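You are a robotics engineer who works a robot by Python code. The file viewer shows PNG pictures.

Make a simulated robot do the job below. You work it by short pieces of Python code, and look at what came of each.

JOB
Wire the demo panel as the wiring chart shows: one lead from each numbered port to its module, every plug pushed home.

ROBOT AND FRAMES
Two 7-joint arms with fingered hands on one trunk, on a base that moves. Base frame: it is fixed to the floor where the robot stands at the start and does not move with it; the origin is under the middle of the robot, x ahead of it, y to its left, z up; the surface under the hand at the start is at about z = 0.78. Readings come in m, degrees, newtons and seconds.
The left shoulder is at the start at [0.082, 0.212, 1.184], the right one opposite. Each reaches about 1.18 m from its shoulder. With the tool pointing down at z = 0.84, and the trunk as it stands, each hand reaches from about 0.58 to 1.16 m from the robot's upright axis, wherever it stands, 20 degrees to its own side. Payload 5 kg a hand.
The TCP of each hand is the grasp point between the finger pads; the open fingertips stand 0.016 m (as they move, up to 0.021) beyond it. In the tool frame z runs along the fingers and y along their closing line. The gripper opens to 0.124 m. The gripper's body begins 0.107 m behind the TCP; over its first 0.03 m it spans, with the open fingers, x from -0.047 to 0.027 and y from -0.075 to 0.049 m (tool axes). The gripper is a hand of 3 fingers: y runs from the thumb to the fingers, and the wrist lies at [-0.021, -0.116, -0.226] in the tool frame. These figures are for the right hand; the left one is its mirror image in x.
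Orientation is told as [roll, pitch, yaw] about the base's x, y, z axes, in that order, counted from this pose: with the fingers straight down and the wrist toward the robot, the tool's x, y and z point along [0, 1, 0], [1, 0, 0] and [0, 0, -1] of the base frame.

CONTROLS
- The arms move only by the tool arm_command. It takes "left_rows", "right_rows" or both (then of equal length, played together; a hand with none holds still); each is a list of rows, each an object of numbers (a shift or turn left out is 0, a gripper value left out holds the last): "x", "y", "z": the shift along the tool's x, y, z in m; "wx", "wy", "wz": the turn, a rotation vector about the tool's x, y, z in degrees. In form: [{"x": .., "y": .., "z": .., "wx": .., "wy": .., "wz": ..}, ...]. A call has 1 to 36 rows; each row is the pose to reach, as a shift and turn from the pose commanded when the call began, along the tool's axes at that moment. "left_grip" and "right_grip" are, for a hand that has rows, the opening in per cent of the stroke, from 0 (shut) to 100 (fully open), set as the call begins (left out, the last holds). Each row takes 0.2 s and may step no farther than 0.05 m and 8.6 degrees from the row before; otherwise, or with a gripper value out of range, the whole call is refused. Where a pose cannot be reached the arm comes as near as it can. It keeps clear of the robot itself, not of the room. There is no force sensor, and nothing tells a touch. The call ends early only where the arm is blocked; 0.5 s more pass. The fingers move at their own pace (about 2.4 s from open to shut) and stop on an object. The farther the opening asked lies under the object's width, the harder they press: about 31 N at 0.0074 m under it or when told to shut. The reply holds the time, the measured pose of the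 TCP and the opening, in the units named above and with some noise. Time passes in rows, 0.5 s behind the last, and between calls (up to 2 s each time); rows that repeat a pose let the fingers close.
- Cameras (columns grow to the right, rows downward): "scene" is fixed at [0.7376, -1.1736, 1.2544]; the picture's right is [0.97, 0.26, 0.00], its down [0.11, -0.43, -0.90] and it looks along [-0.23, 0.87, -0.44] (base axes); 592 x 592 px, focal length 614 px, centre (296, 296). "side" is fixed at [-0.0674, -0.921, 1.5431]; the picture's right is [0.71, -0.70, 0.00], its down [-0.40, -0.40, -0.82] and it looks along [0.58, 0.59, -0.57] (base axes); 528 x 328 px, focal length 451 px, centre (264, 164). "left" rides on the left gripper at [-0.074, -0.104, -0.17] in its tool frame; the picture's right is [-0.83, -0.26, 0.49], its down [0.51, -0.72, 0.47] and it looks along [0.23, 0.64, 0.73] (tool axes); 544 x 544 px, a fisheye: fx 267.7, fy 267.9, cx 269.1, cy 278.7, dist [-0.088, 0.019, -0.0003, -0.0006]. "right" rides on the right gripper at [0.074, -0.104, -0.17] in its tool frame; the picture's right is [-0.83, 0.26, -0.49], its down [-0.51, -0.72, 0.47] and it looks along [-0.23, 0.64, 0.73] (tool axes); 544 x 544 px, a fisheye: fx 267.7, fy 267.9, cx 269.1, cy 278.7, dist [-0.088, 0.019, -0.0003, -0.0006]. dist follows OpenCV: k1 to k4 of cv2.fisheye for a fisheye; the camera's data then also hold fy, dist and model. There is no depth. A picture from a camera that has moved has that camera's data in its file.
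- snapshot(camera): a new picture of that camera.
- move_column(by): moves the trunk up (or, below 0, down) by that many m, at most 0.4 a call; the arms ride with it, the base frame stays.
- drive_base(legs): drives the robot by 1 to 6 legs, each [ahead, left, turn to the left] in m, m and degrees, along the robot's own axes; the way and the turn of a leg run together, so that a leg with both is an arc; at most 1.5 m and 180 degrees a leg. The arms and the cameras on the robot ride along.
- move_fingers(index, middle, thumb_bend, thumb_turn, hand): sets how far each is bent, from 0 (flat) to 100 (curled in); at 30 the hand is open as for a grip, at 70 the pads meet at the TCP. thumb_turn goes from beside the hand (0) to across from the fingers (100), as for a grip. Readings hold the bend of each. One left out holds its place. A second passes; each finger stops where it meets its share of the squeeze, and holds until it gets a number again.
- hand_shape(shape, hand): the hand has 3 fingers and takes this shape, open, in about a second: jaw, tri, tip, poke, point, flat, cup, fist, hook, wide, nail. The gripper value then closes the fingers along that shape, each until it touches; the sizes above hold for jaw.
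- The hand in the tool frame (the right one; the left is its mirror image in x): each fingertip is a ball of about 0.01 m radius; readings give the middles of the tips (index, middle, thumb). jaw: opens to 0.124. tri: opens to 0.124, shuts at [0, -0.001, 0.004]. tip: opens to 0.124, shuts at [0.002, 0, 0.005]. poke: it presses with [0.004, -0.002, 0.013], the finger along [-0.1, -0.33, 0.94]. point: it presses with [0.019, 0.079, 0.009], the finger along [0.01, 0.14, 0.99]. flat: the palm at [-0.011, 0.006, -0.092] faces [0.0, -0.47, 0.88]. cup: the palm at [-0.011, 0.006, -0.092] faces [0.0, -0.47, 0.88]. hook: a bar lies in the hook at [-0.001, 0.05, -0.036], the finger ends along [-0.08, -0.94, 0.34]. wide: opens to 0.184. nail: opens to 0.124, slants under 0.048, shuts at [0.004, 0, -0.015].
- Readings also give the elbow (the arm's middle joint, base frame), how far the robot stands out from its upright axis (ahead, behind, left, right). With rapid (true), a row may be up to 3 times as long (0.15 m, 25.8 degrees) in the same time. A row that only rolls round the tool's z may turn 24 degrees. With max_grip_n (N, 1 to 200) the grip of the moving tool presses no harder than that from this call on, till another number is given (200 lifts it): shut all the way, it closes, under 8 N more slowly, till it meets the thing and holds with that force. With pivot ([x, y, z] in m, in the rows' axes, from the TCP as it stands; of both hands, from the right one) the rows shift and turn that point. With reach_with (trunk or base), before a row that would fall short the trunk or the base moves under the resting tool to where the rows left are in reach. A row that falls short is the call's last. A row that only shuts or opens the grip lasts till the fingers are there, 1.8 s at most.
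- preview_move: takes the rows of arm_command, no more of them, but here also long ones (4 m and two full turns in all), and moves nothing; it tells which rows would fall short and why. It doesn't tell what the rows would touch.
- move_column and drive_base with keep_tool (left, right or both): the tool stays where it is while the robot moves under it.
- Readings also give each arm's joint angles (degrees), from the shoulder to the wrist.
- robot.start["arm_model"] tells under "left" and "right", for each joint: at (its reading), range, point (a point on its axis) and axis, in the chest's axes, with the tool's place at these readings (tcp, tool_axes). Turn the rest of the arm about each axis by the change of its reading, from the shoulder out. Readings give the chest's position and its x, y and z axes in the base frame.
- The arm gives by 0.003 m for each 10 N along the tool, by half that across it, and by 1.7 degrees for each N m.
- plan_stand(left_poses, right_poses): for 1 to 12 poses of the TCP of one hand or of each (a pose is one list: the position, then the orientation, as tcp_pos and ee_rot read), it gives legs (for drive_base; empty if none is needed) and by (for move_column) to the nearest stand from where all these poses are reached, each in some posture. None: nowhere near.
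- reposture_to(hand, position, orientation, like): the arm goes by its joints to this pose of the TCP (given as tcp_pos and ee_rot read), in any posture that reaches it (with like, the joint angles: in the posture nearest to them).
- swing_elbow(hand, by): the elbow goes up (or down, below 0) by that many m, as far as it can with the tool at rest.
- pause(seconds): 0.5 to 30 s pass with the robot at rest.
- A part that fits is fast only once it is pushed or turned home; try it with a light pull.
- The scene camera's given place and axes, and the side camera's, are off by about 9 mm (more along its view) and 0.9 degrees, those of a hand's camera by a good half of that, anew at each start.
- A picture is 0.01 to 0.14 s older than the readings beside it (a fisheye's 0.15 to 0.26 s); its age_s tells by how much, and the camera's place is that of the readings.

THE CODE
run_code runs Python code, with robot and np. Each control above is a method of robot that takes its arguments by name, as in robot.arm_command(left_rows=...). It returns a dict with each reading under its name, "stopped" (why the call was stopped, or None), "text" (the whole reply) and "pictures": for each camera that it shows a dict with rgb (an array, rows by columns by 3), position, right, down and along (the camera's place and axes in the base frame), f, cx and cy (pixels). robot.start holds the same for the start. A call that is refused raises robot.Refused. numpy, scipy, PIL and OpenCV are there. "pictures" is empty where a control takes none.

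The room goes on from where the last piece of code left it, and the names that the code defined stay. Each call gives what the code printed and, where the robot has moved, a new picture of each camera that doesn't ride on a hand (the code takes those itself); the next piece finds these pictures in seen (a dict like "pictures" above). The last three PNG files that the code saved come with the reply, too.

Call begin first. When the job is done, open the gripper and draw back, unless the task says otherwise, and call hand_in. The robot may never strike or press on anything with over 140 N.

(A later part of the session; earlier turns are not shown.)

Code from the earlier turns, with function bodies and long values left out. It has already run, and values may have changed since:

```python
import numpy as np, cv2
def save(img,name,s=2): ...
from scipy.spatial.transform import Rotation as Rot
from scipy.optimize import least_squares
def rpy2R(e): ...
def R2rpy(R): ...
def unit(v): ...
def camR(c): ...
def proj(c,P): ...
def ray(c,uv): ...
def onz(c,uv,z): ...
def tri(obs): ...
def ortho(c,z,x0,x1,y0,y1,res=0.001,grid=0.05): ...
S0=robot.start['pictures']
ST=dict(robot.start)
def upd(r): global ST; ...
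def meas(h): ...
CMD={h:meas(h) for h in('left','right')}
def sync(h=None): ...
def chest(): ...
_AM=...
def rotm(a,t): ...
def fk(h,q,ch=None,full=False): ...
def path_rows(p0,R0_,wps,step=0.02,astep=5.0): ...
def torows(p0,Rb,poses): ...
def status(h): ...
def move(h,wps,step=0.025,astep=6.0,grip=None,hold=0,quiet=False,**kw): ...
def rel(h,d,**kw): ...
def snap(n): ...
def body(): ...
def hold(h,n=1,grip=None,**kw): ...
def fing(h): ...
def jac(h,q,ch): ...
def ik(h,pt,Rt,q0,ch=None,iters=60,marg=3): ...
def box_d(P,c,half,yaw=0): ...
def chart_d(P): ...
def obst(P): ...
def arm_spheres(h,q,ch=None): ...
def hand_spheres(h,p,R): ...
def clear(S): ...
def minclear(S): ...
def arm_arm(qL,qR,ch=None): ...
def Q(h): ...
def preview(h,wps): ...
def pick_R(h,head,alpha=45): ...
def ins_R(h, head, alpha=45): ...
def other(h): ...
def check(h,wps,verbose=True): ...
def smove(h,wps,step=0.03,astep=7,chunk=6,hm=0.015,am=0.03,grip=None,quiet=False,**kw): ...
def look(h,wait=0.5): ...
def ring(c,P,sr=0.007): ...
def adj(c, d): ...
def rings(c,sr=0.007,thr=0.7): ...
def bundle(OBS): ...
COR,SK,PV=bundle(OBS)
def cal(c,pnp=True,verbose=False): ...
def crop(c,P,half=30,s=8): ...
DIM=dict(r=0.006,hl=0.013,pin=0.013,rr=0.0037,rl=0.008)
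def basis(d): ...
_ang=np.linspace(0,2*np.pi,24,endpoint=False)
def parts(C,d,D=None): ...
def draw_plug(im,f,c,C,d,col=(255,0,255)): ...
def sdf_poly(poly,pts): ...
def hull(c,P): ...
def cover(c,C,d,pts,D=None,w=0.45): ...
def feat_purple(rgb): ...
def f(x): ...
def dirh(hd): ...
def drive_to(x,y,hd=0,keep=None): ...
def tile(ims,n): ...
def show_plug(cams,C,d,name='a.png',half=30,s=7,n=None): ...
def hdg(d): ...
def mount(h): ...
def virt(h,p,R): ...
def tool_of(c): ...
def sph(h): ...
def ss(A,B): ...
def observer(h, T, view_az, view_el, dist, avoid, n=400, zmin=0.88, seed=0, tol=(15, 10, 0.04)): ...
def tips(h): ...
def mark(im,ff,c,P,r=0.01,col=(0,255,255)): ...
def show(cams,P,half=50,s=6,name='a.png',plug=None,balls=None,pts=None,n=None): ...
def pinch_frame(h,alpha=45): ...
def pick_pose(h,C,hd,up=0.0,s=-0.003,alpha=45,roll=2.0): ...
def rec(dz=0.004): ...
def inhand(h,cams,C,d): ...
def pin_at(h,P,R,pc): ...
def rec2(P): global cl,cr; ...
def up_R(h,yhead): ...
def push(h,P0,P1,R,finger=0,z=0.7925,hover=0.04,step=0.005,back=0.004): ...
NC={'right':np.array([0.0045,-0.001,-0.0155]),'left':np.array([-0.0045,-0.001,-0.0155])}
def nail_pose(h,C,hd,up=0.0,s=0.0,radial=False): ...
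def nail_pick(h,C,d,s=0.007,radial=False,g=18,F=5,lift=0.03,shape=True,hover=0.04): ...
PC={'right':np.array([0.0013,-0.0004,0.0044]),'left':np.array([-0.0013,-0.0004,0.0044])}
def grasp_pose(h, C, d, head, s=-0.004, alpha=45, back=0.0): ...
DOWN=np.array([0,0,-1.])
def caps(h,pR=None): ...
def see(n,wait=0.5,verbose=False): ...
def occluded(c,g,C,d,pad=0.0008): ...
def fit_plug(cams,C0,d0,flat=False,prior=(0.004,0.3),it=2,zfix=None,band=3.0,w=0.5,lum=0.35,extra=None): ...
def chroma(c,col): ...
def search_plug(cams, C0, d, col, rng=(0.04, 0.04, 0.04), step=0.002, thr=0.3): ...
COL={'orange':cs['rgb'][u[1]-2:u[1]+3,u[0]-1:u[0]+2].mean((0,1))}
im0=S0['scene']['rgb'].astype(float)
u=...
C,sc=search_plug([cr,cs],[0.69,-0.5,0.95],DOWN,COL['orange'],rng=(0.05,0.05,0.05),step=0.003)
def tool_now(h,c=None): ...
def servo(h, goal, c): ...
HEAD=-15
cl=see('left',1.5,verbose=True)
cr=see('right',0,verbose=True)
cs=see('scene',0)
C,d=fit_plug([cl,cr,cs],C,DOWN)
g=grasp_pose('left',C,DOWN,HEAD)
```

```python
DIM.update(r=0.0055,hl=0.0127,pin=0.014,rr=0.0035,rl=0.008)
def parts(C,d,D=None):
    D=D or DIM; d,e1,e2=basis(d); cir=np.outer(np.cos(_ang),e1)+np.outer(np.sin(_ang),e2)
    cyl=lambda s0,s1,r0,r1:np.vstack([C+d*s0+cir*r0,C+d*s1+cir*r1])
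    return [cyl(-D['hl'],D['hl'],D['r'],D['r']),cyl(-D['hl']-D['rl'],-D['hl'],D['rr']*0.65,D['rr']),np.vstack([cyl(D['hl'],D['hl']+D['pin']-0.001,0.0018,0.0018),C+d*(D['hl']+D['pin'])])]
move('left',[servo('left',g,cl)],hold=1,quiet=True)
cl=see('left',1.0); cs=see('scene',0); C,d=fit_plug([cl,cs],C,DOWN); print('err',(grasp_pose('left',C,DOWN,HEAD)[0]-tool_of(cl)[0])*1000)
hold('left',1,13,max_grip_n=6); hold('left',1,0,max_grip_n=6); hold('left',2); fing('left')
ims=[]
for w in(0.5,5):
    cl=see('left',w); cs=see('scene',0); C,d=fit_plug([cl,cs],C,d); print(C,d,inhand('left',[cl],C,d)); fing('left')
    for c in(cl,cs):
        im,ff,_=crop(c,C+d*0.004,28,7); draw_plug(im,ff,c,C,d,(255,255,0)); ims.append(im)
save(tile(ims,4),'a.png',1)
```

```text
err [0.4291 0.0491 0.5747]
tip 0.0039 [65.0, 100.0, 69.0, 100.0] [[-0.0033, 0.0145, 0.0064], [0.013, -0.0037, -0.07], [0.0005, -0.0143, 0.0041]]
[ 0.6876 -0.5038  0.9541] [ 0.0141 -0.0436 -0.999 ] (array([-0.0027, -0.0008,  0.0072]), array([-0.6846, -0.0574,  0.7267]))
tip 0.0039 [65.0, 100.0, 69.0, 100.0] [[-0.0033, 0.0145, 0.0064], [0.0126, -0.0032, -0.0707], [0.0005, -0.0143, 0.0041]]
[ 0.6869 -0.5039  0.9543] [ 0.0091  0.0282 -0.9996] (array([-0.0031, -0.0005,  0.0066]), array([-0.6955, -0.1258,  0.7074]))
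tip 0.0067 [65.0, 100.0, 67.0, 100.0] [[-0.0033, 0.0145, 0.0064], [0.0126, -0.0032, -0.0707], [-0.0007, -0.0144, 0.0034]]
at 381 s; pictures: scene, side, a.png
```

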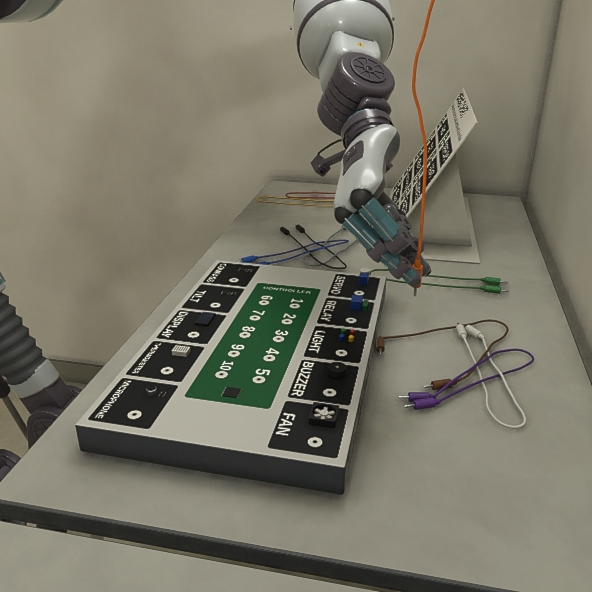

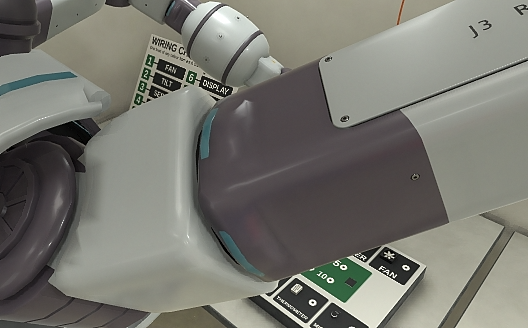

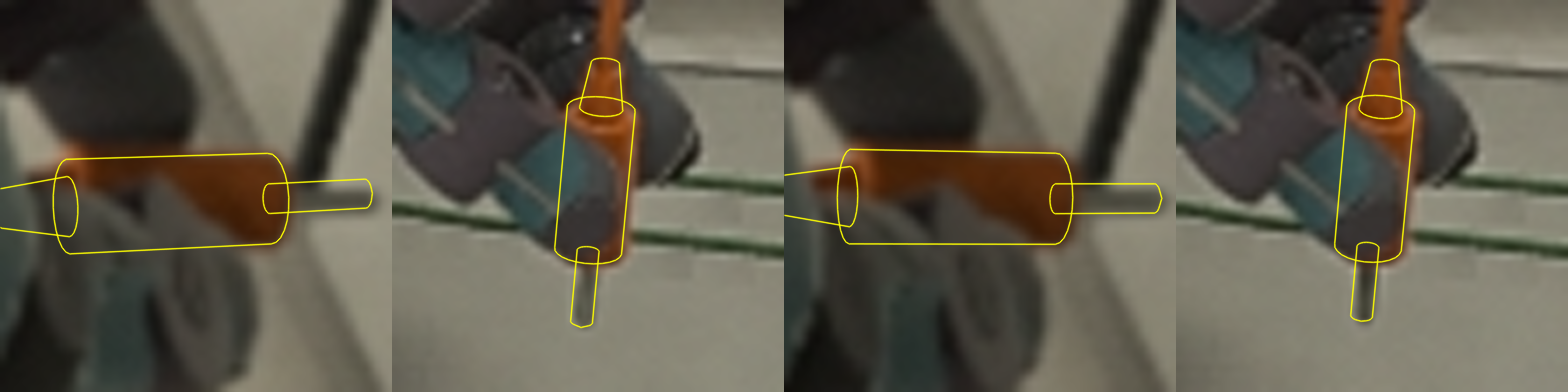

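```python
def move2(goals,step=0.015,astep=5,hold=0,**kw):
    n=1
    for h,(p,R) in goals.items(): n=max(n,len(path_rows(*CMD[h],[(p,R)],step,astep)))
    PS={}
    for h,(p,R) in goals.items():
        p0,R0_=CMD[h]; rv=Rot.from_matrix(R0_.T@R).as_rotvec()
        PS[h]=[(p0+(np.array(p)-p0)*i/n,R0_@Rot.from_rotvec(rv*i/n).as_matrix()) for i in range(1,n+1)]; PS[h]+=[PS[h][-1]]*hold
    for i in range(0,n+hold,14):
        r=upd(robot.arm_command(**{h+'_rows':torows(*CMD[h],PS[h][i:i+14]) for h in goals},**kw))
        for h in goals: CMD[h]=PS[h][i:i+14][-1]
        bad=[h for h in goals if np.linalg.norm(meas(h)[0]-CMD[h][0])>0.012]
        if r['stopped'] or bad: print('!! stopped',r['stopped'],bad); sync(); status('left'); status('right'); return False
        for h in goals:
            c=minclear(arm_spheres(h,Q(h)))
            if c[0]<0.03: print('ARM CLOSE',h,c); return False
    return True
LT=DIM['hl']+DIM['pin']
IH={}
def ins_pose(h,sock,head,height,ih=None,dxy=(0,0)):
    Ch,dh=ih or IH[h]; dd,y,dn=pinch_frame(h,45); dn=unit(dn-dh*(dn@dh)); n=dirh(head)
    R=np.array([DOWN,n,np.cross(DOWN,n)]).T@np.array([dh,dn,np.cross(dh,dn)])
    return SK[sock]+[dxy[0],dxy[1],height]-R@(Ch+dh*LT),R
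IH['left']=(np.array([-0.0029,-0.0006,0.0069]),unit([-0.69,-0.09,0.717]))
g=ins_pose('left','BUZZER',HEAD,0.025); dp=g[0]-CMD['left'][0]
gA=(CMD['right'][0]+dp+[0.02,0,-0.04],CMD['right'][1]); print(check('left',[g],False),check('right',[gA],False))
move2({'left':g,'right':gA})
move('left',[ins_pose('left','BUZZER',HEAD,0.006)],step=0.008,hold=1)
cl=see('left',1.0,verbose=True); cs=see('scene',0); cr=see('right',0)
p,R=tool_of(cl); C,d=fit_plug([cl,cs],p+R@IH['left'][0],R@IH['left'][1],prior=(0.002,0.06)); print(C,d,'tip-sock',(C+d*LT-SK['BUZZER'])*1000)
show([cl,cs],SK['BUZZER']+[0,0,0.014],32,12,plug=(C,d),pts=[SK['BUZZER']])
```

```text
{'hand': (0.051, 'panel'), 'arm': (0.148, 'panel'), 'aa': 0.292, 'ok': True, 'q': array([ 101.,   31., -115.,  110.,    7.,  -20.,   22.])} {'hand': (0.222, 'wall'), 'arm': (0.288, 'mini'), 'aa': 0.242, 'ok': True, 'q': array([ 143.,   60., -114.,  135.,   37.,  -70.,   89.])}
left p [ 0.6047 -0.5781  0.863 ] rpy [44.1, -5.2, -103.3] w 0.0045 q [99.0, 29.5, -115.5, 107.3, 2.1, -19.6, 25.4] elb [0.4224, -0.0275, 1.2331]
   err mm [ 2.6 -2.2  0.1] deg 0.25
left pnp 9 [-0.  -1.4 -0.4] [ 0.09  0.02 -0.  ] 0.24
[ 0.607  -0.5777  0.8555] [ 0.058  -0.204  -0.9772] tip-sock [ 3.8746 -6.6079  6.284 ]
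at 386 s; pictures: scene, side, a.png
```

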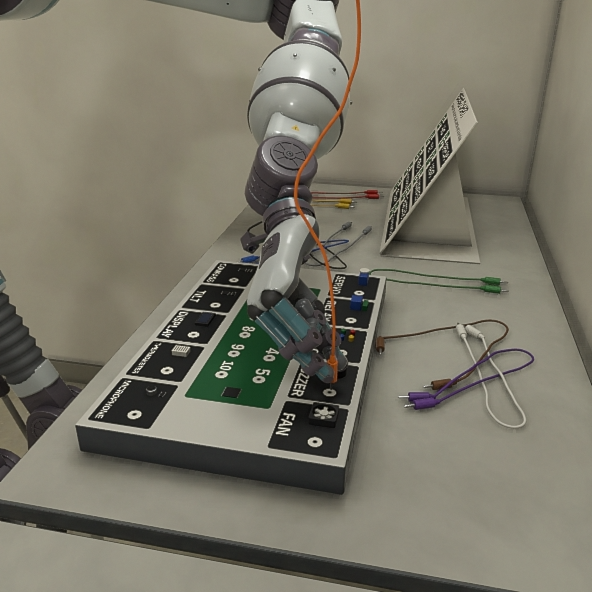

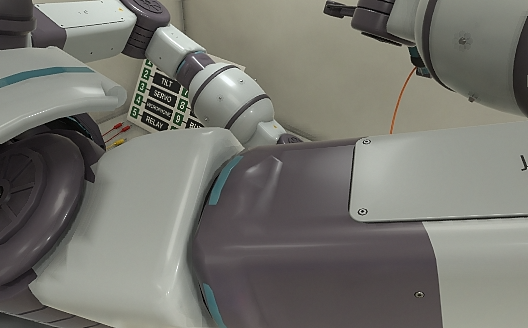

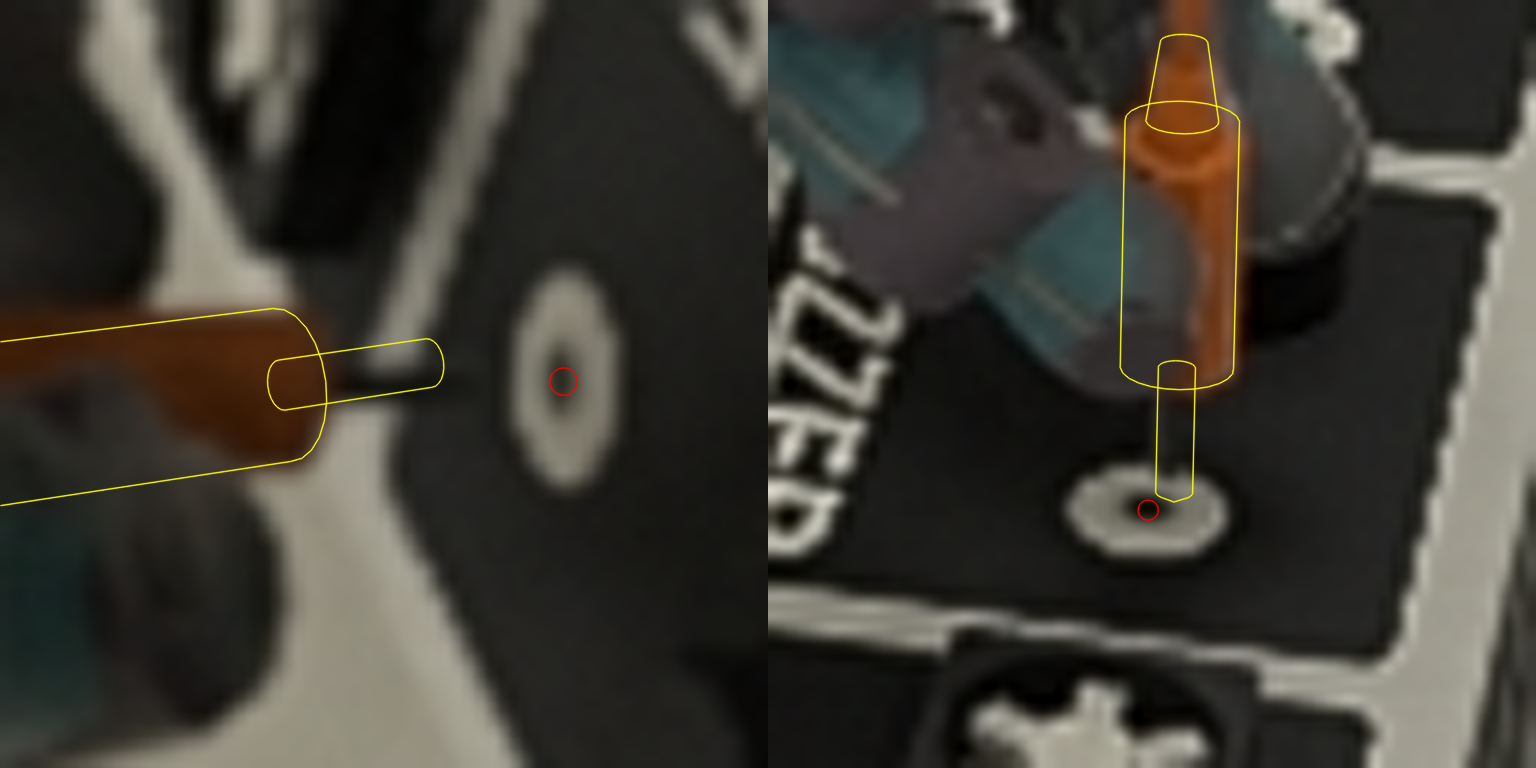

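```python
def gam(im,g=0.55): return (255*(im/255.)**g).clip(0,255).astype(np.uint8)
def show(cams,P,half=50,s=6,name='a.png',plug=None,balls=None,pts=None,n=None,g=1.0,ticks=False):
    ims=[]
    for c in cams:
        im,ff,_=crop(c,P,half,s); im=gam(im,g) if g!=1 else im
        if plug is not None:
            if ticks:
                C_,d_=plug; e=unit(np.cross(d_,C_-c['position'])); L_=DIM['hl']+DIM['pin']
                for a_,b_ in [(C_+d_*L_+e*0.0035,C_+d_*L_+e*0.006),(C_+d_*L_-e*0.0035,C_+d_*L_-e*0.006),(C_+d_*(L_+0.002),C_+d_*(L_+0.005))]:
                    u=np.round(ff(proj(c,[a_,b_]))*16).astype(int); cv2.line(im,tuple(u[0]),tuple(u[1]),(255,255,0),1,cv2.LINE_AA,4)
                h_=cv2.convexHull((ff(proj(c,parts(C_,d_)[0]))*16).astype(np.int32)); cv2.polylines(im,[h_],True,(255,255,0),1,cv2.LINE_AA,4)
            else: draw_plug(im,ff,c,np.array(plug[0]),plug[1],(255,255,0))
        if balls is not None: mark(im,ff,c,balls)
        if pts is not None: mark(im,ff,c,pts,0.0006,(255,0,0))
        ims.append(im)
    save(tile(ims,n or min(3,len(ims))),name,1)
def held(h,c): 
    p,R=tool_of(c); return p+R@IH[h][0],R@IH[h][1]
C,d=held('left',cl); print(d,(C+d*LT-SK['BUZZER'])*1000)
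show([cl,cs],SK['BUZZER']+[0,0,0.016],26,12,plug=(C,d),pts=[SK['BUZZER']],g=0.5,ticks=True)
```

```text
[ 0.0031 -0.0014 -1.    ] [ 1.7179 -2.0297  6.7888]
at 386 s; pictures: a.png
```

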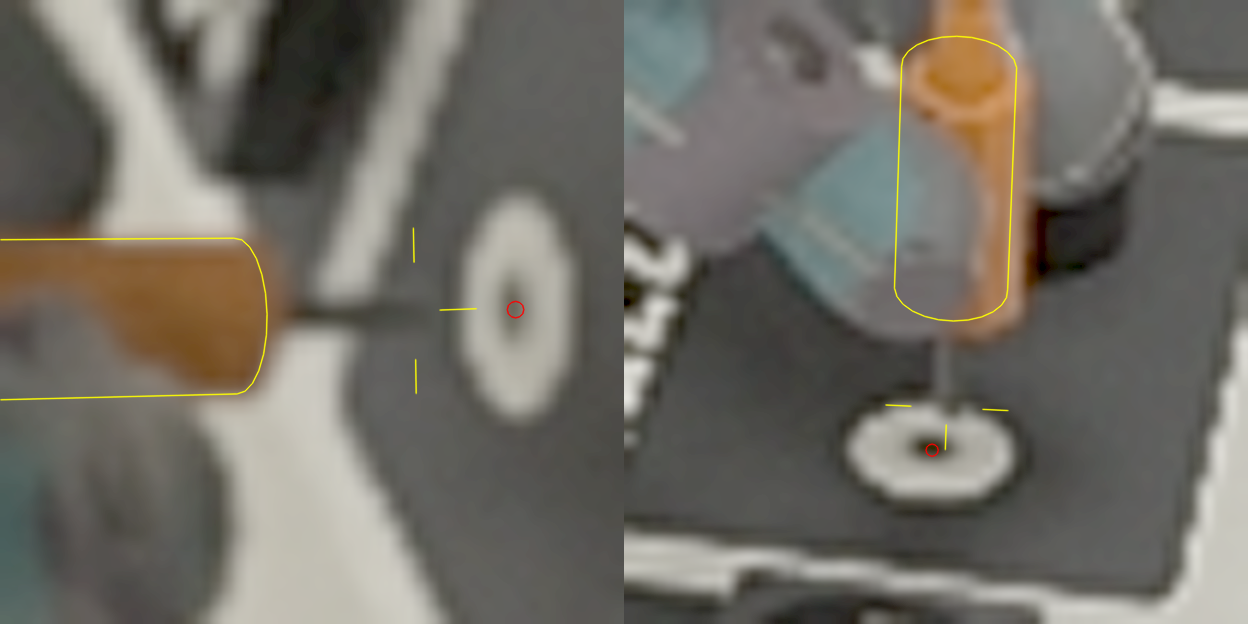

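```python
IH['left']=(IH['left'][0]+tool_of(cl)[1].T@np.array([0.0005,0,-0.0008]),IH['left'][1])
def hover(h,sock,head,height,c,wait=1.0):
    move(h,[servo(h,ins_pose(h,sock,head,height),c)],step=0.003,hold=1,quiet=True)
    c=see(h,wait); C,d=held(h,c); print('tip-sock',((C+d*LT-SK[sock])*1000).round(1),'d',d.round(3),'w',ST[h+'_width'],'nr',c.get('nr')); return c
cl=hover('left','BUZZER',HEAD,0.003,cl)
cl=hover('left','BUZZER',HEAD,0.001,cl); cs=see('scene',0)
show([cl,cs],SK['BUZZER']+[0,0,0.012],26,12,plug=held('left',cl),g=0.5,ticks=True)
```

```text
tip-sock [-0.4  0.1  2.8] d [ 0.002 -0.002 -1.   ] w 0.0036 nr 8
tip-sock [0.5 0.2 0.7] d [ 0.002 -0.001 -1.   ] w 0.0057 nr 6
at 390 s; pictures: scene, side, a.png
```

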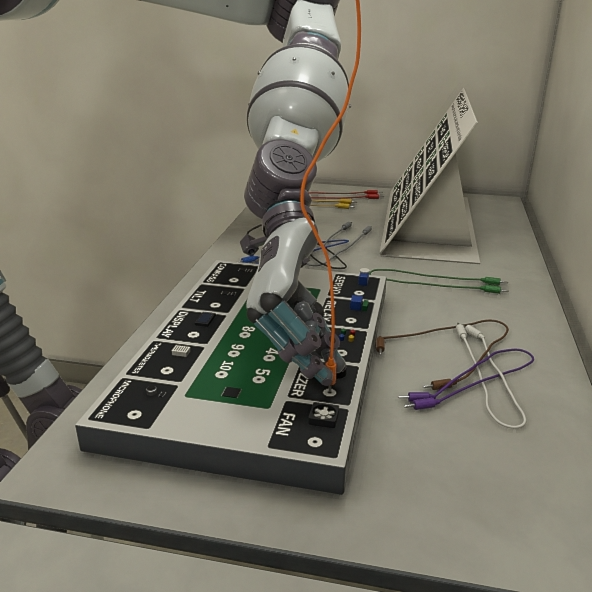

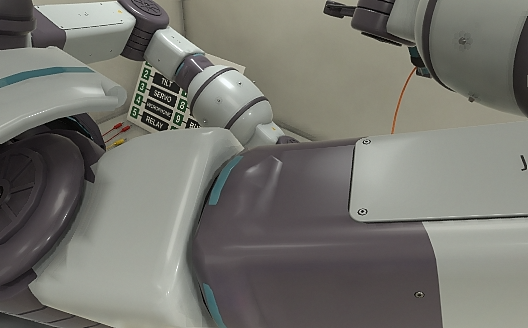

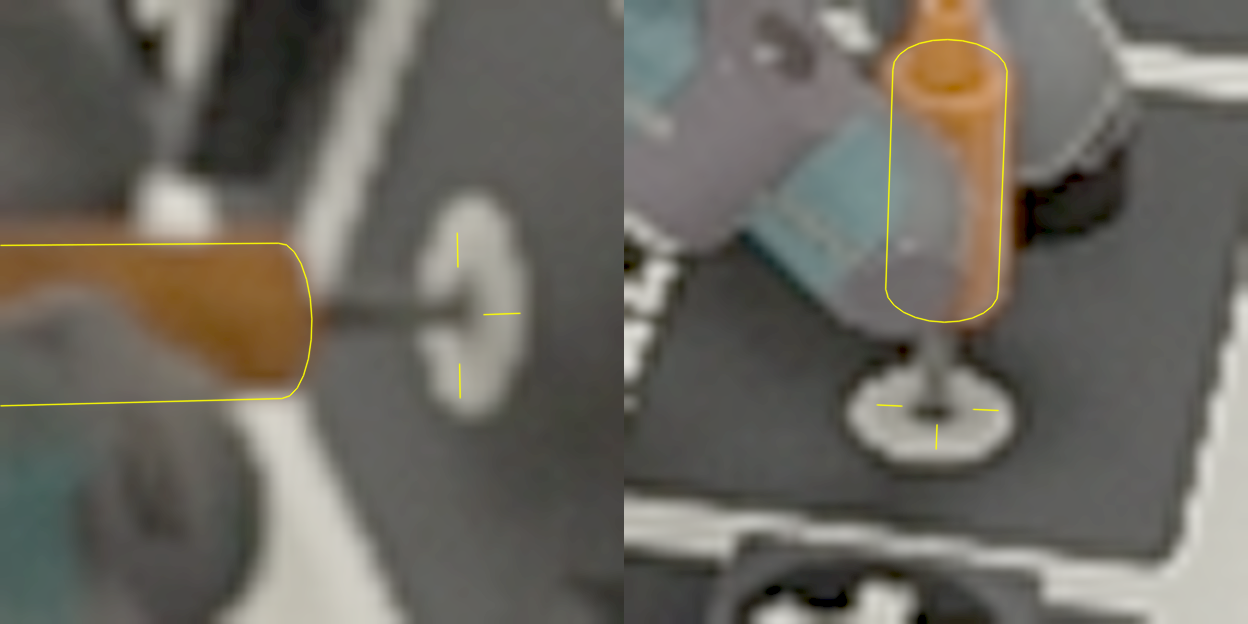

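```python
def snapshots(h,sock,others,n=26,s=7,plug=True):
    c=see(h,0.5); C,d=held(h,c); print('model tip-sock',((C+d*LT-SK[sock])*1000).round(1),'w',ST[h+'_width'],'nr',c.get('nr'),np.array(ST[h+'_fingertips'])[[0,2]].ravel()); out=[]
    for k in [c]+[see(o,0) for o in others]:
        im,ff,_=crop(k,SK[sock]+[0,0,0.014],n,s); im=gam(im,0.6)
        if plug: h_=cv2.convexHull((ff(proj(k,parts(C,d)[0]))*16).astype(np.int32)); cv2.polylines(im,[h_],True,(255,255,0),1,cv2.LINE_AA,4)
        out.append(im)
    return np.vstack(out)
ims=[]
for dz in (0.004,0.004,0.004,0.004):
    rel('left',[0,0,-dz],step=0.002,quiet=True); ims.append(snapshots('left','BUZZER',['scene']))
save(np.hstack(ims),'a.png',1)
```

```text
model tip-sock [ 0.6  0.2 -1.5] w 0.0058 nr 7 [-0.0024  0.0131  0.0053 -0.001  -0.014   0.0041]
model tip-sock [ 0.3 -0.2 -4.7] w 0.0054 nr 7 [-0.0024  0.0131  0.0053  0.0003 -0.0146  0.0047]
model tip-sock [-0.3 -0.3 -9.3] w 0.0054 nr 7 [-0.0024  0.0131  0.0053  0.0009 -0.0142  0.0035]
model tip-sock [ -1.   -0.1 -13.1] w 0.0057 nr 8 [-0.0036  0.013   0.0053  0.0009 -0.0142  0.0035]
at 394 s; pictures: scene, side, a.png
```

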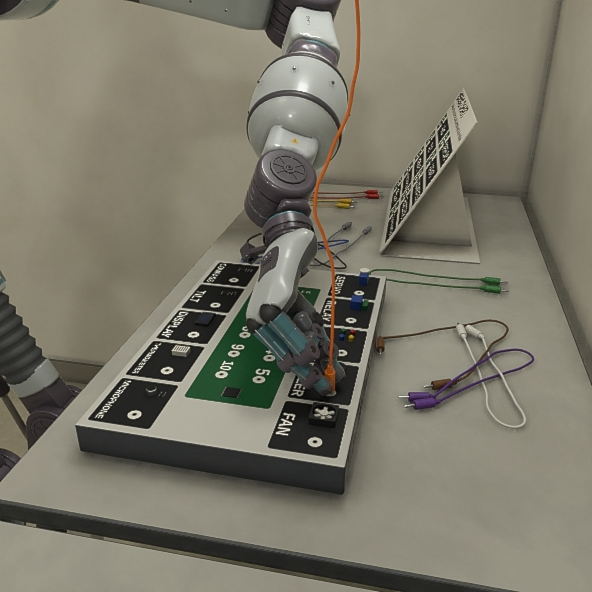

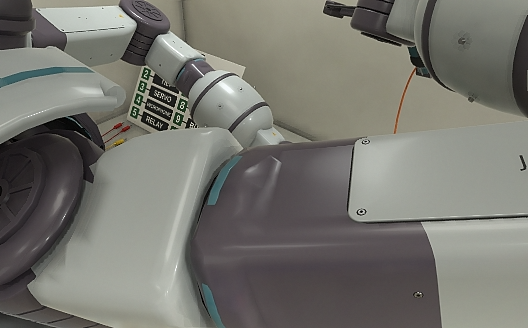

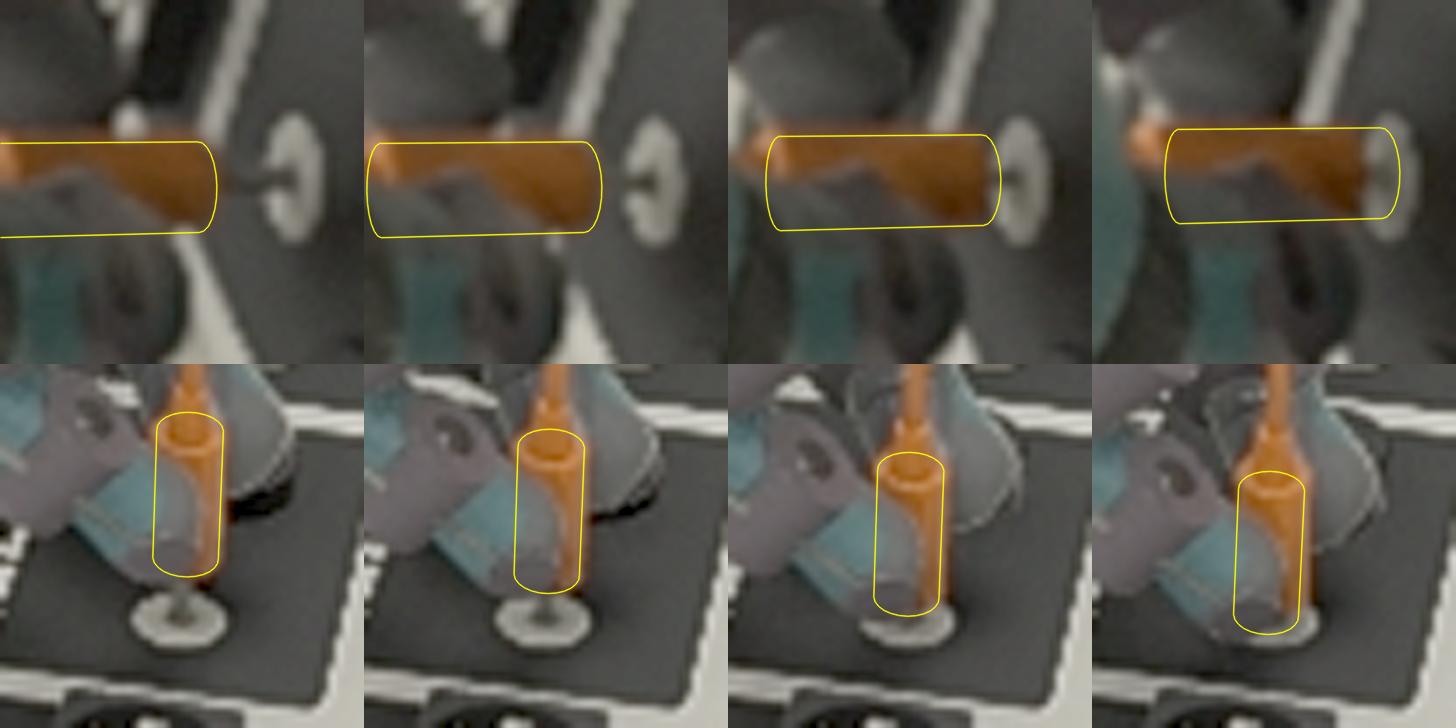

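```python
ims=[]
hold('left',1,14,max_grip_n=6); hold('left',1); ims.append(snapshots('left','BUZZER',['scene'],plug=False))
rel('left',[0.001,0,0.006],step=0.003,quiet=True)
hold('left',1,0,max_grip_n=18); hold('left',2); ims.append(snapshots('left','BUZZER',['scene'],plug=False))
for dz in (0.004,0.004):
    rel('left',[0,0,-dz],step=0.002,quiet=True); ims.append(snapshots('left','BUZZER',['scene'],plug=False))
save(np.hstack(ims),'a.png',1)
```

```text
model tip-sock [ -0.4  -0.4 -15.2] w 0.0159 nr 8 [-0.0025  0.0171  0.0061 -0.0002 -0.0199  0.0039]
model tip-sock [ 0.2 -0.2 -8.6] w 0.0053 nr 7 [-0.0035  0.012   0.0067  0.0006 -0.015   0.0031]
model tip-sock [ 0.6 -0.9 -9.8] w 0.0053 nr 8 [-0.0035  0.012   0.0067  0.0009 -0.0136  0.0032]
model tip-sock [  0.7  -0.8 -14. ] w 0.0053 nr 8 [-0.0035  0.012   0.0067  0.0009 -0.0136  0.0032]
at 403 s; pictures: scene, side, a.png
```

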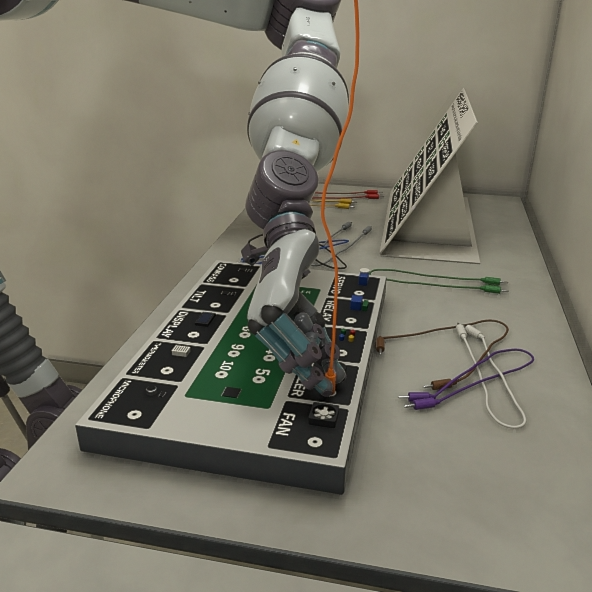

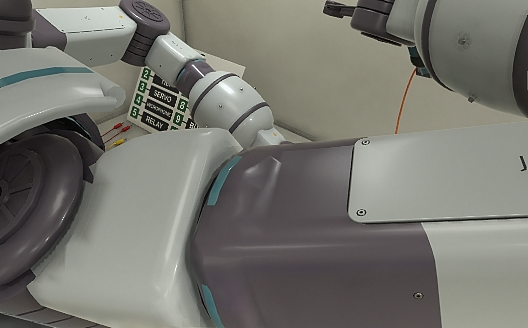

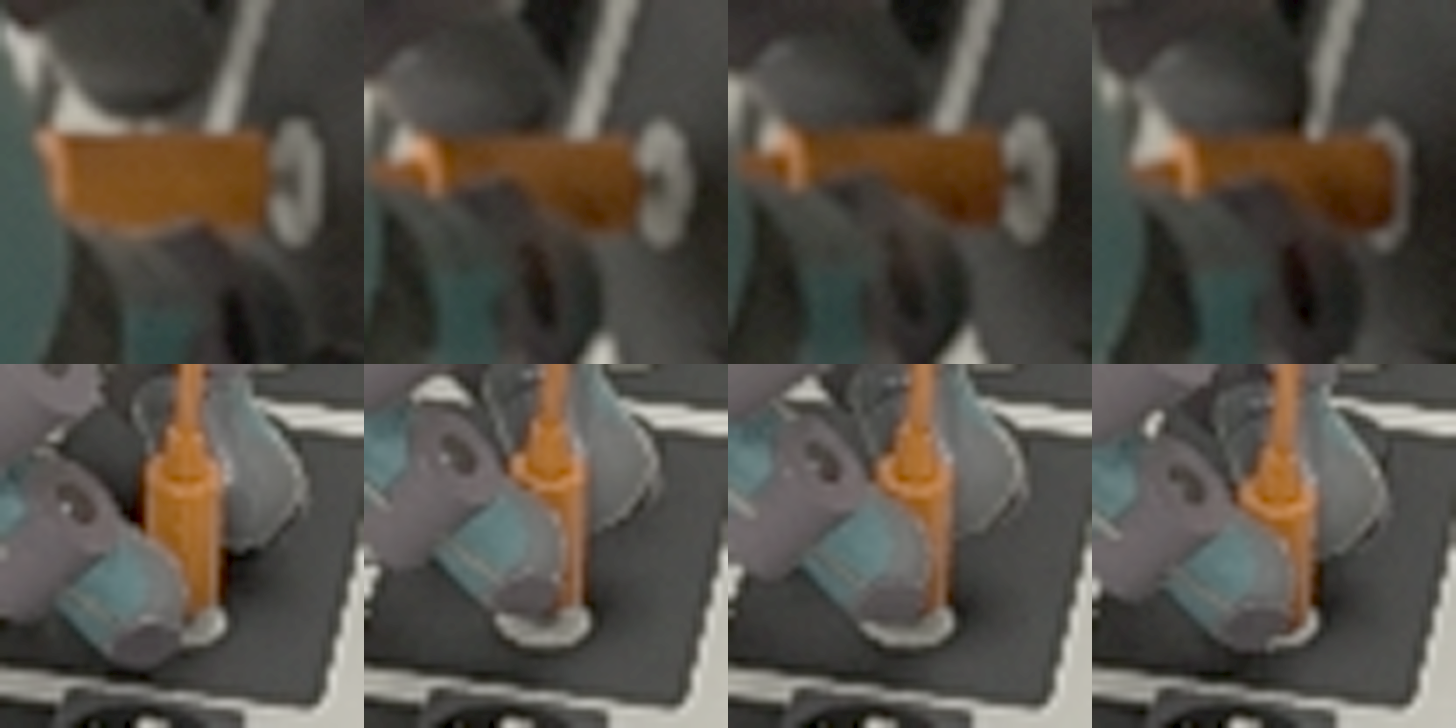

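```python
rel('left',[0,0,-0.002],step=0.002,hold=1,quiet=True); ims=[snapshots('left','BUZZER',['scene'],plug=False)]
rel('left',[0,0,0.002],step=0.002,quiet=True)
hold('left',1,20,max_grip_n=6); hold('left',1)
p,R=CMD['left']; move('left',[(p+[0,0,0.012]-dirh(HEAD)*0.005,R),(p+[0,0,0.035]-dirh(HEAD)*0.035,R)],step=0.008,quiet=True)
cl=see('left',1.0); cs=see('scene',0)
C,d=fit_plug([cl,cs],SK['BUZZER']+[0,0,0.013],DOWN); print((C-SK['BUZZER'])*1000,d)
show([cl,cs],SK['BUZZER']+[0,0,0.014],26,10,plug=(SK['BUZZER']+[0,0,DIM['hl']],DOWN),g=0.6)
```

```text
model tip-sock [  0.5  -0.8 -14.4] w 0.0055 nr 8 [-0.0035  0.012   0.0067  0.0009 -0.0136  0.0032]
[-0.2368  0.0113 14.3529] [ 0.0213 -0.0712 -0.9972]
at 410 s; pictures: scene, side, a.png
```

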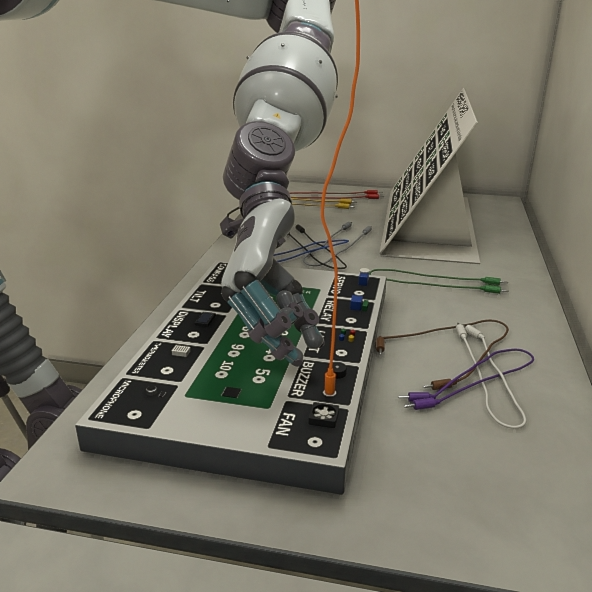

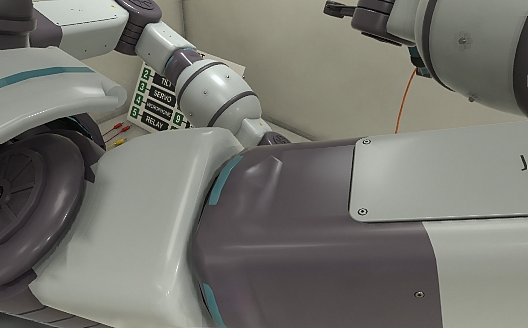

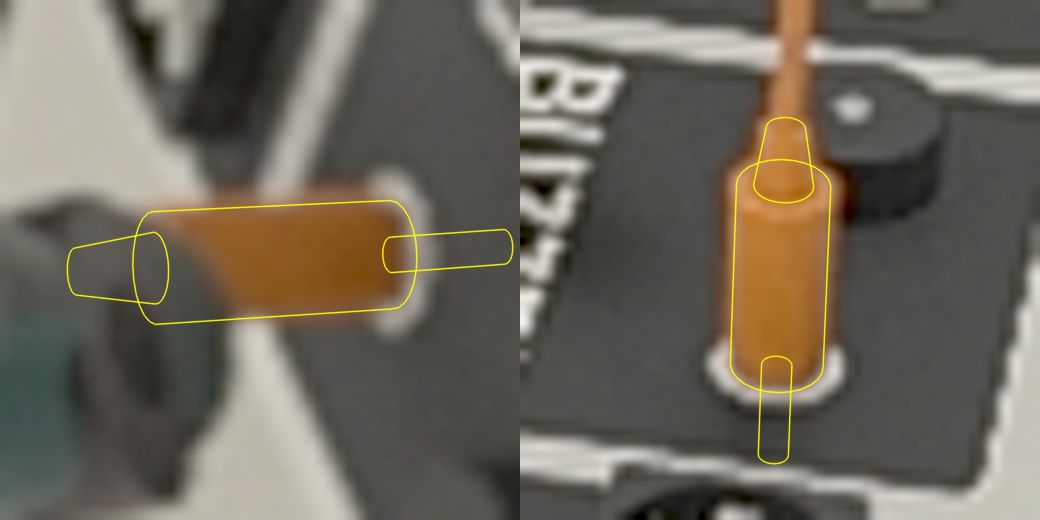

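```python
Cs=SK['BUZZER']+[0,0,DIM['hl']]
move('left',[grasp_pose('left',Cs,DOWN,HEAD,s=-0.004,back=0.015),grasp_pose('left',Cs,DOWN,HEAD,s=-0.004)],step=0.008,hold=1,quiet=True)
cl=see('left',1.0); move('left',[servo('left',grasp_pose('left',Cs,DOWN,HEAD,s=-0.004),cl)],hold=1,quiet=True)
hold('left',1,0,max_grip_n=5); hold('left',2)
ims=[snapshots('left','BUZZER',['scene'],plug=False)]
for i in range(2):
    rel('left',[0,0,0.003],step=0.002,hold=1,quiet=True); ims.append(snapshots('left','BUZZER',['scene'],plug=False))
hold('left',1,20,max_grip_n=6); hold('left',1); ims.append(snapshots('left','BUZZER',['scene'],plug=False))
save(np.hstack(ims),'a.png',1)
```

```text
model tip-sock [  2.3  -0.8 -13.7] w 0.0082 nr 8 [-0.0026  0.0122  0.0059 -0.0004 -0.0157  0.0031]
model tip-sock [  2.7  -0.9 -12.4] w 0.0081 nr 8 [-0.0026  0.0122  0.0059 -0.0011 -0.0148  0.003 ]
model tip-sock [ 2.2 -0.7 -8.5] w 0.0076 nr 8 [-0.0035  0.0106  0.0051 -0.0009 -0.0134  0.003 ]
model tip-sock [ 1.7 -0.7 -8.2] w 0.0264 nr 8 [-0.0022  0.0217  0.0051 -0.0012 -0.0226  0.0039]
at 421 s; pictures: scene, side, a.png
```

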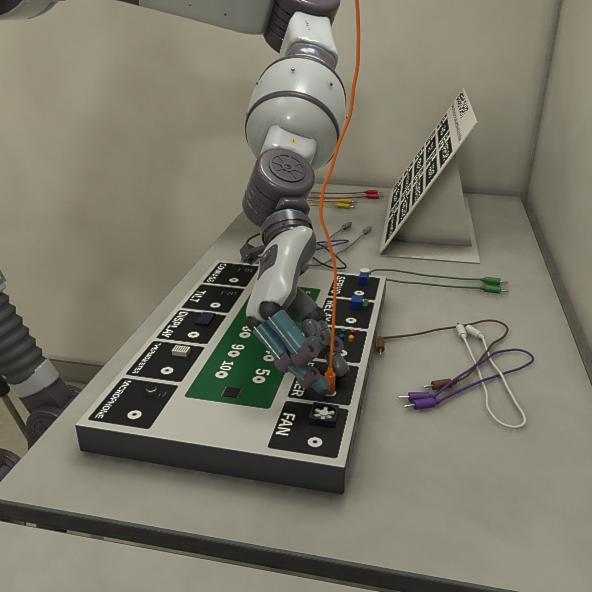

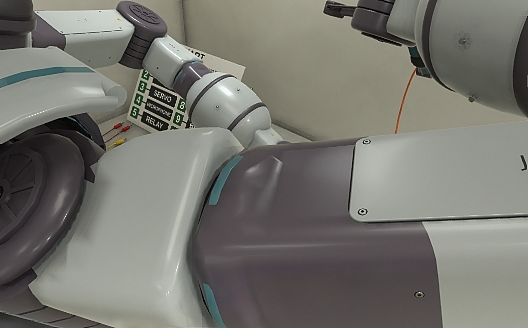

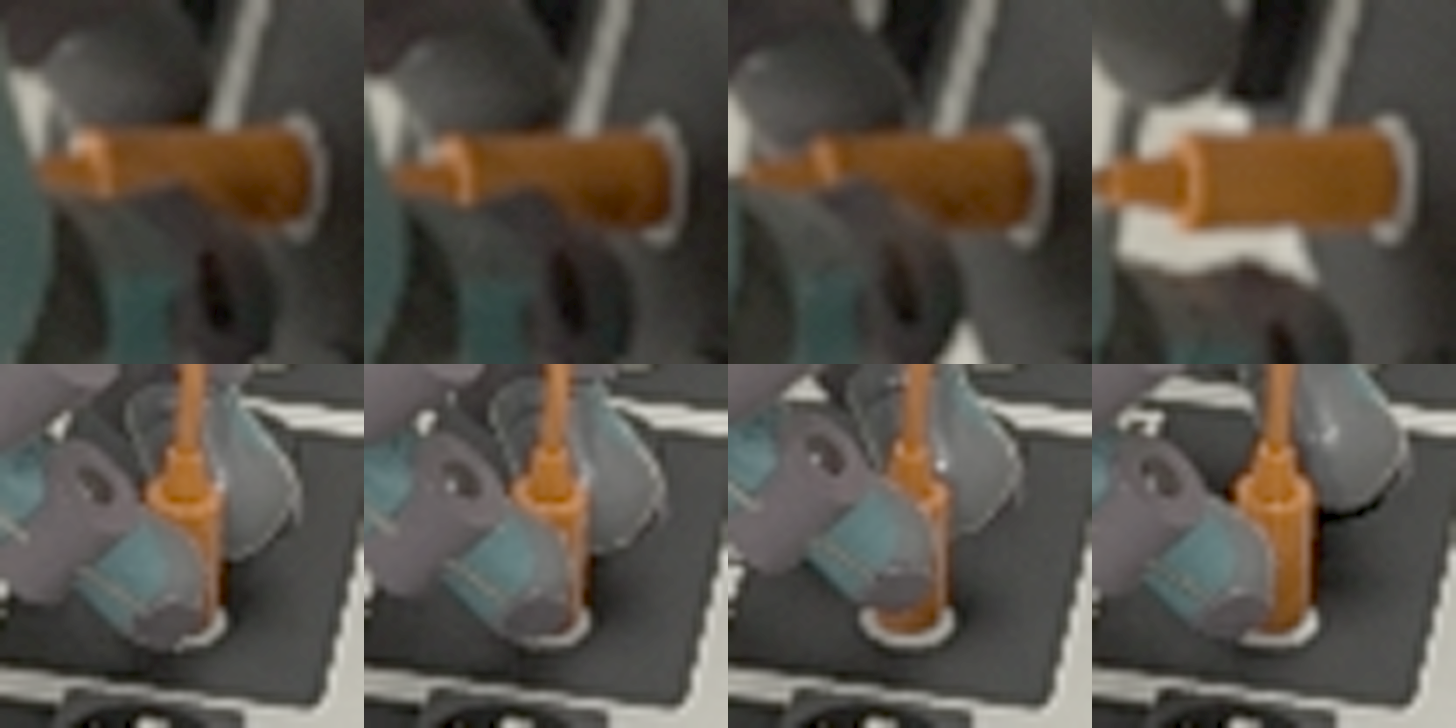

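```python
p,R=CMD['left']; move('left',[(p+[0,0,0.012]-dirh(HEAD)*0.008,R),(p+[0,0,0.04]-dirh(HEAD)*0.05,R),(p+[-0.05,0.10,0.14],R)],step=0.012,quiet=True)
def IH_nominal(A):
    s=1 if A=='right' else -1
    return np.array([s*0.0115,-0.002,-0.0105]),unit([-s*0.985,0.09,-0.14])
def B_pose(B,C,d,zA,yA,s=-0.005,back=0.0,alpha=45,phi=0):
    dd,y,dn=pinch_frame(B,alpha); d=unit(d); u=unit(zA-d*(zA@d)); n=np.cross(d,u); n*=np.sign(n@yA)
    n=n*np.cos(np.radians(phi))-u*np.sin(np.radians(phi))
    R=np.array([d,n,np.cross(d,n)]).T@np.array([dd,dn,np.cross(dd,dn)])
    return np.array(C)+d*s-R@PC[B]-R[:,2]*back,R
def jm(h,q): rg=_AM[h]['rg']; return float(np.minimum(q-rg[:,0],rg[:,1]-q).min())
def ik_path(h,goal,q0=None,ch=None,start=None):
    q=Q(h) if q0 is None else q0; ok=True
    for p,R in path_rows(*(start or CMD[h]),[goal],0.06,15): q,o=ik(h,p,R,q,ch); ok&=o
    return q,ok
def ho_eval(A,P,e,ch=None):
    B=other(A); RA=rpy2R(e); pA=np.array(P)-RA@NC[A]; Ch,dh=IH_nominal(A)
    gB=B_pose(B,pA+RA@Ch,RA@dh,RA[:,2],RA[:,1])
    qA,oa=ik_path(A,(pA,RA),ch=ch); qB,ob=ik_path(B,gB,ch=ch)
    SA=arm_spheres(A,qA,ch); SB=arm_spheres(B,qB,ch); HA=hand_spheres(A,pA,RA); HB=hand_spheres(B,*gB)
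    return dict(ok=oa and ob,jA=round(jm(A,qA)),jB=round(jm(B,qB)),aa=round(min(ss(SA,np.vstack([SB,HB])),ss(HA,SB)),3),hh=round(ss(HA,HB),3),cl=min(minclear(SA),minclear(SB),minclear(HB)),qA=qA.round(),qB=qB.round(),rB=R2rpy(gB[1]).round())
for P in ([0.56,-0.55,1.15],[0.62,-0.52,1.12]):
  for e in ([0,0,0],[0,20,0],[0,0,25],[0,20,25],[0,-20,25],[20,0,20],[-20,0,20],[0,10,45]):
    print(P,e,ho_eval('right',P,e))
```

```text
[0.56, -0.55, 1.15] [0, 0, 0] {'ok': True, 'jA': 14, 'jB': 23, 'aa': 0.128, 'hh': 0.013, 'cl': (0.026, 'panel'), 'qA': array([ 136.,   47., -115.,  130.,   63.,  -71.,   89.]), 'qB': array([ 16.,   0., -22., 118., -18.,  20.,  37.]), 'rB': array([-128.,  -77.,   88.])}
[0.56, -0.55, 1.15] [0, 20, 0] {'ok': True, 'jA': 26, 'jB': 16, 'aa': 0.128, 'hh': 0.013, 'cl': (0.07, 'panel'), 'qA': array([ 137.,   43., -115.,  118.,   89.,  -71.,   73.]), 'qB': array([ 18.,   6., -28., 128., -38., -11.,  65.]), 'rB': array([-72., -66.,  34.])}
[0.56, -0.55, 1.15] [0, 0, 25] {'ok': True, 'jA': 16, 'jB': 3, 'aa': 0.128, 'hh': 0.013, 'cl': (0.07, 'panel'), 'qA': array([ 139.,   51., -119.,  128.,   69.,  -52.,   60.]), 'qB': array([  6., -20., -21., 118., -19.,  24.,   7.]), 'rB': array([-128.,  -77.,  113.])}
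[0.56, -0.55, 1.15] [0, 20, 25] {'ok': True, 'jA': 28, 'jB': 18, 'aa': 0.128, 'hh': 0.013, 'cl': (0.079, 'panel'), 'qA': array([ 139.,   43., -118.,  116.,   95.,  -63.,   45.]), 'qB': array([ 25.,   8., -47., 126., -85., -47.,  93.]), 'rB': array([-72., -66.,  59.])}
[0.56, -0.55, 1.15] [0, -20, 25] {'ok': True, 'jA': 8, 'jB': 3, 'aa': 0.128, 'hh': 0.013, 'cl': (0.011, 'panel'), 'qA': array([ 134.,   58., -119.,  136.,   35.,  -48.,   80.]), 'qB': array([ 11., -20., -13., 109., -33.,  47.,  16.]), 'rB': array([173., -67., 169.])}
[0.56, -0.55, 1.15] [20, 0, 20] {'ok': True, 'jA': 19, 'jB': 16, 'aa': 0.128, 'hh': 0.013, 'cl': (0.062, 'panel'), 'qA': array([ 136.,   58., -118.,  125.,   79.,  -39.,   60.]), 'qB': array([ 26.,  17., -41., 128., -81., -25.,  81.]), 'rB': array([ 45., -83., -65.])}
[0.56, -0.55, 1.15] [-20, 0, 20] {'ok': True, 'jA': 14, 'jB': 3, 'aa': 0.128, 'hh': 0.013, 'cl': (0.03, 'panel'), 'qA': array([ 140.,   41., -119.,  130.,   60.,  -72.,   69.]), 'qB': array([  9., -20., -22., 108.,   0.,  41.,   6.]), 'rB': array([-129.,  -57.,  109.])}
[0.56, -0.55, 1.15] [0, 10, 45] {'ok': True, 'jA': 25, 'jB': 29, 'aa': 0.128, 'hh': 0.013, 'cl': (0.044, 'panel'), 'qA': array([ 141.,   47., -121.,  119.,   95.,  -49.,   24.]), 'qB': array([  33.,    6.,  -57.,  115., -103.,  -70.,   92.]), 'rB': array([-91., -73.,  98.])}
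[0.62, -0.52, 1.12] [0, 0, 0] {'ok': True, 'jA': 23, 'jB': 27, 'aa': 0.128, 'hh': 0.013, 'cl': (-0.017, 'panel'), 'qA': array([ 132.,   40., -115.,  121.,   61.,  -67.,   88.]), 'qB': array([ 22.,   4., -20., 109.,  -8.,  24.,  33.]), 'rB': array([-128.,  -77.,   88.])}
[0.62, -0.52, 1.12] [0, 20, 0] {'ok': True, 'jA': 32, 'jB': 24, 'aa': 0.128, 'hh': 0.013, 'cl': (0.031, 'panel'), 'qA': array([ 132.,   37., -115.,  108.,   88.,  -69.,   71.]), 'qB': array([ 21.,   6., -22., 120., -26.,  -4.,  58.]), 'rB': array([-72., -66.,  34.])}
[0.62, -0.52, 1.12] [0, 0, 25] {'ok': True, 'jA': 26, 'jB': 3, 'aa': 0.128, 'hh': 0.013, 'cl': (0.021, 'panel'), 'qA': array([ 135.,   44., -120.,  118.,   68.,  -48.,   60.]), 'qB': array([ 12., -20., -13., 111., -22.,  27.,  16.]), 'rB': array([-128.,  -77.,  113.])}
[0.62, -0.52, 1.12] [0, 20, 25] {'ok': True, 'jA': 29, 'jB': 22, 'aa': 0.128, 'hh': 0.013, 'cl': (0.05, 'panel'), 'qA': array([ 134.,   36., -118.,  106.,   95.,  -60.,   42.]), 'qB': array([ 19.,  -1., -32., 120., -92., -29., 101.]), 'rB': array([-72., -66.,  59.])}
[0.62, -0.52, 1.12] [0, -20, 25] {'ok': True, 'jA': 17, 'jB': 7, 'aa': 0.128, 'hh': 0.013, 'cl': (-0.033, 'panel'), 'qA': array([ 129.,   51., -119.,  127.,   31.,  -45.,   83.]), 'qB': array([ 18., -16.,  -9., 101., -27.,  49.,  15.]), 'rB': array([173., -67., 169.])}
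[0.62, -0.52, 1.12] [20, 0, 20] {'ok': True, 'jA': 28, 'jB': 16, 'aa': 0.128, 'hh': 0.013, 'cl': (0.041, 'panel'), 'qA': array([ 131.,   50., -119.,  116.,   78.,  -35.,   61.]), 'qB': array([ 16.,  -7., -17., 120., -76.,  10.,  67.]), 'rB': array([ 45., -83., -65.])}
[0.62, -0.52, 1.12] [-20, 0, 20] {'ok': True, 'jA': 23, 'jB': 3, 'aa': 0.128, 'hh': 0.013, 'cl': (-0.013, 'panel'), 'qA': array([ 136.,   35., -120.,  121.,   58.,  -68.,   68.]), 'qB': array([ 15., -20., -14., 101.,  -2.,  43.,  12.]), 'rB': array([-129.,  -57.,  109.])}
[0.62, -0.52, 1.12] [0, 10, 45] {'ok': True, 'jA': 25, 'jB': 28, 'aa': 0.128, 'hh': 0.013, 'cl': (0.014, 'panel'), 'qA': array([ 137.,   40., -122.,  109.,   96.,  -46.,   21.]), 'qB': array([  31.,    5.,  -49.,  110., -105.,  -63.,  101.]), 'rB': array([-91., -73.,  98.])}
at 425 s; pictures: scene, side
```

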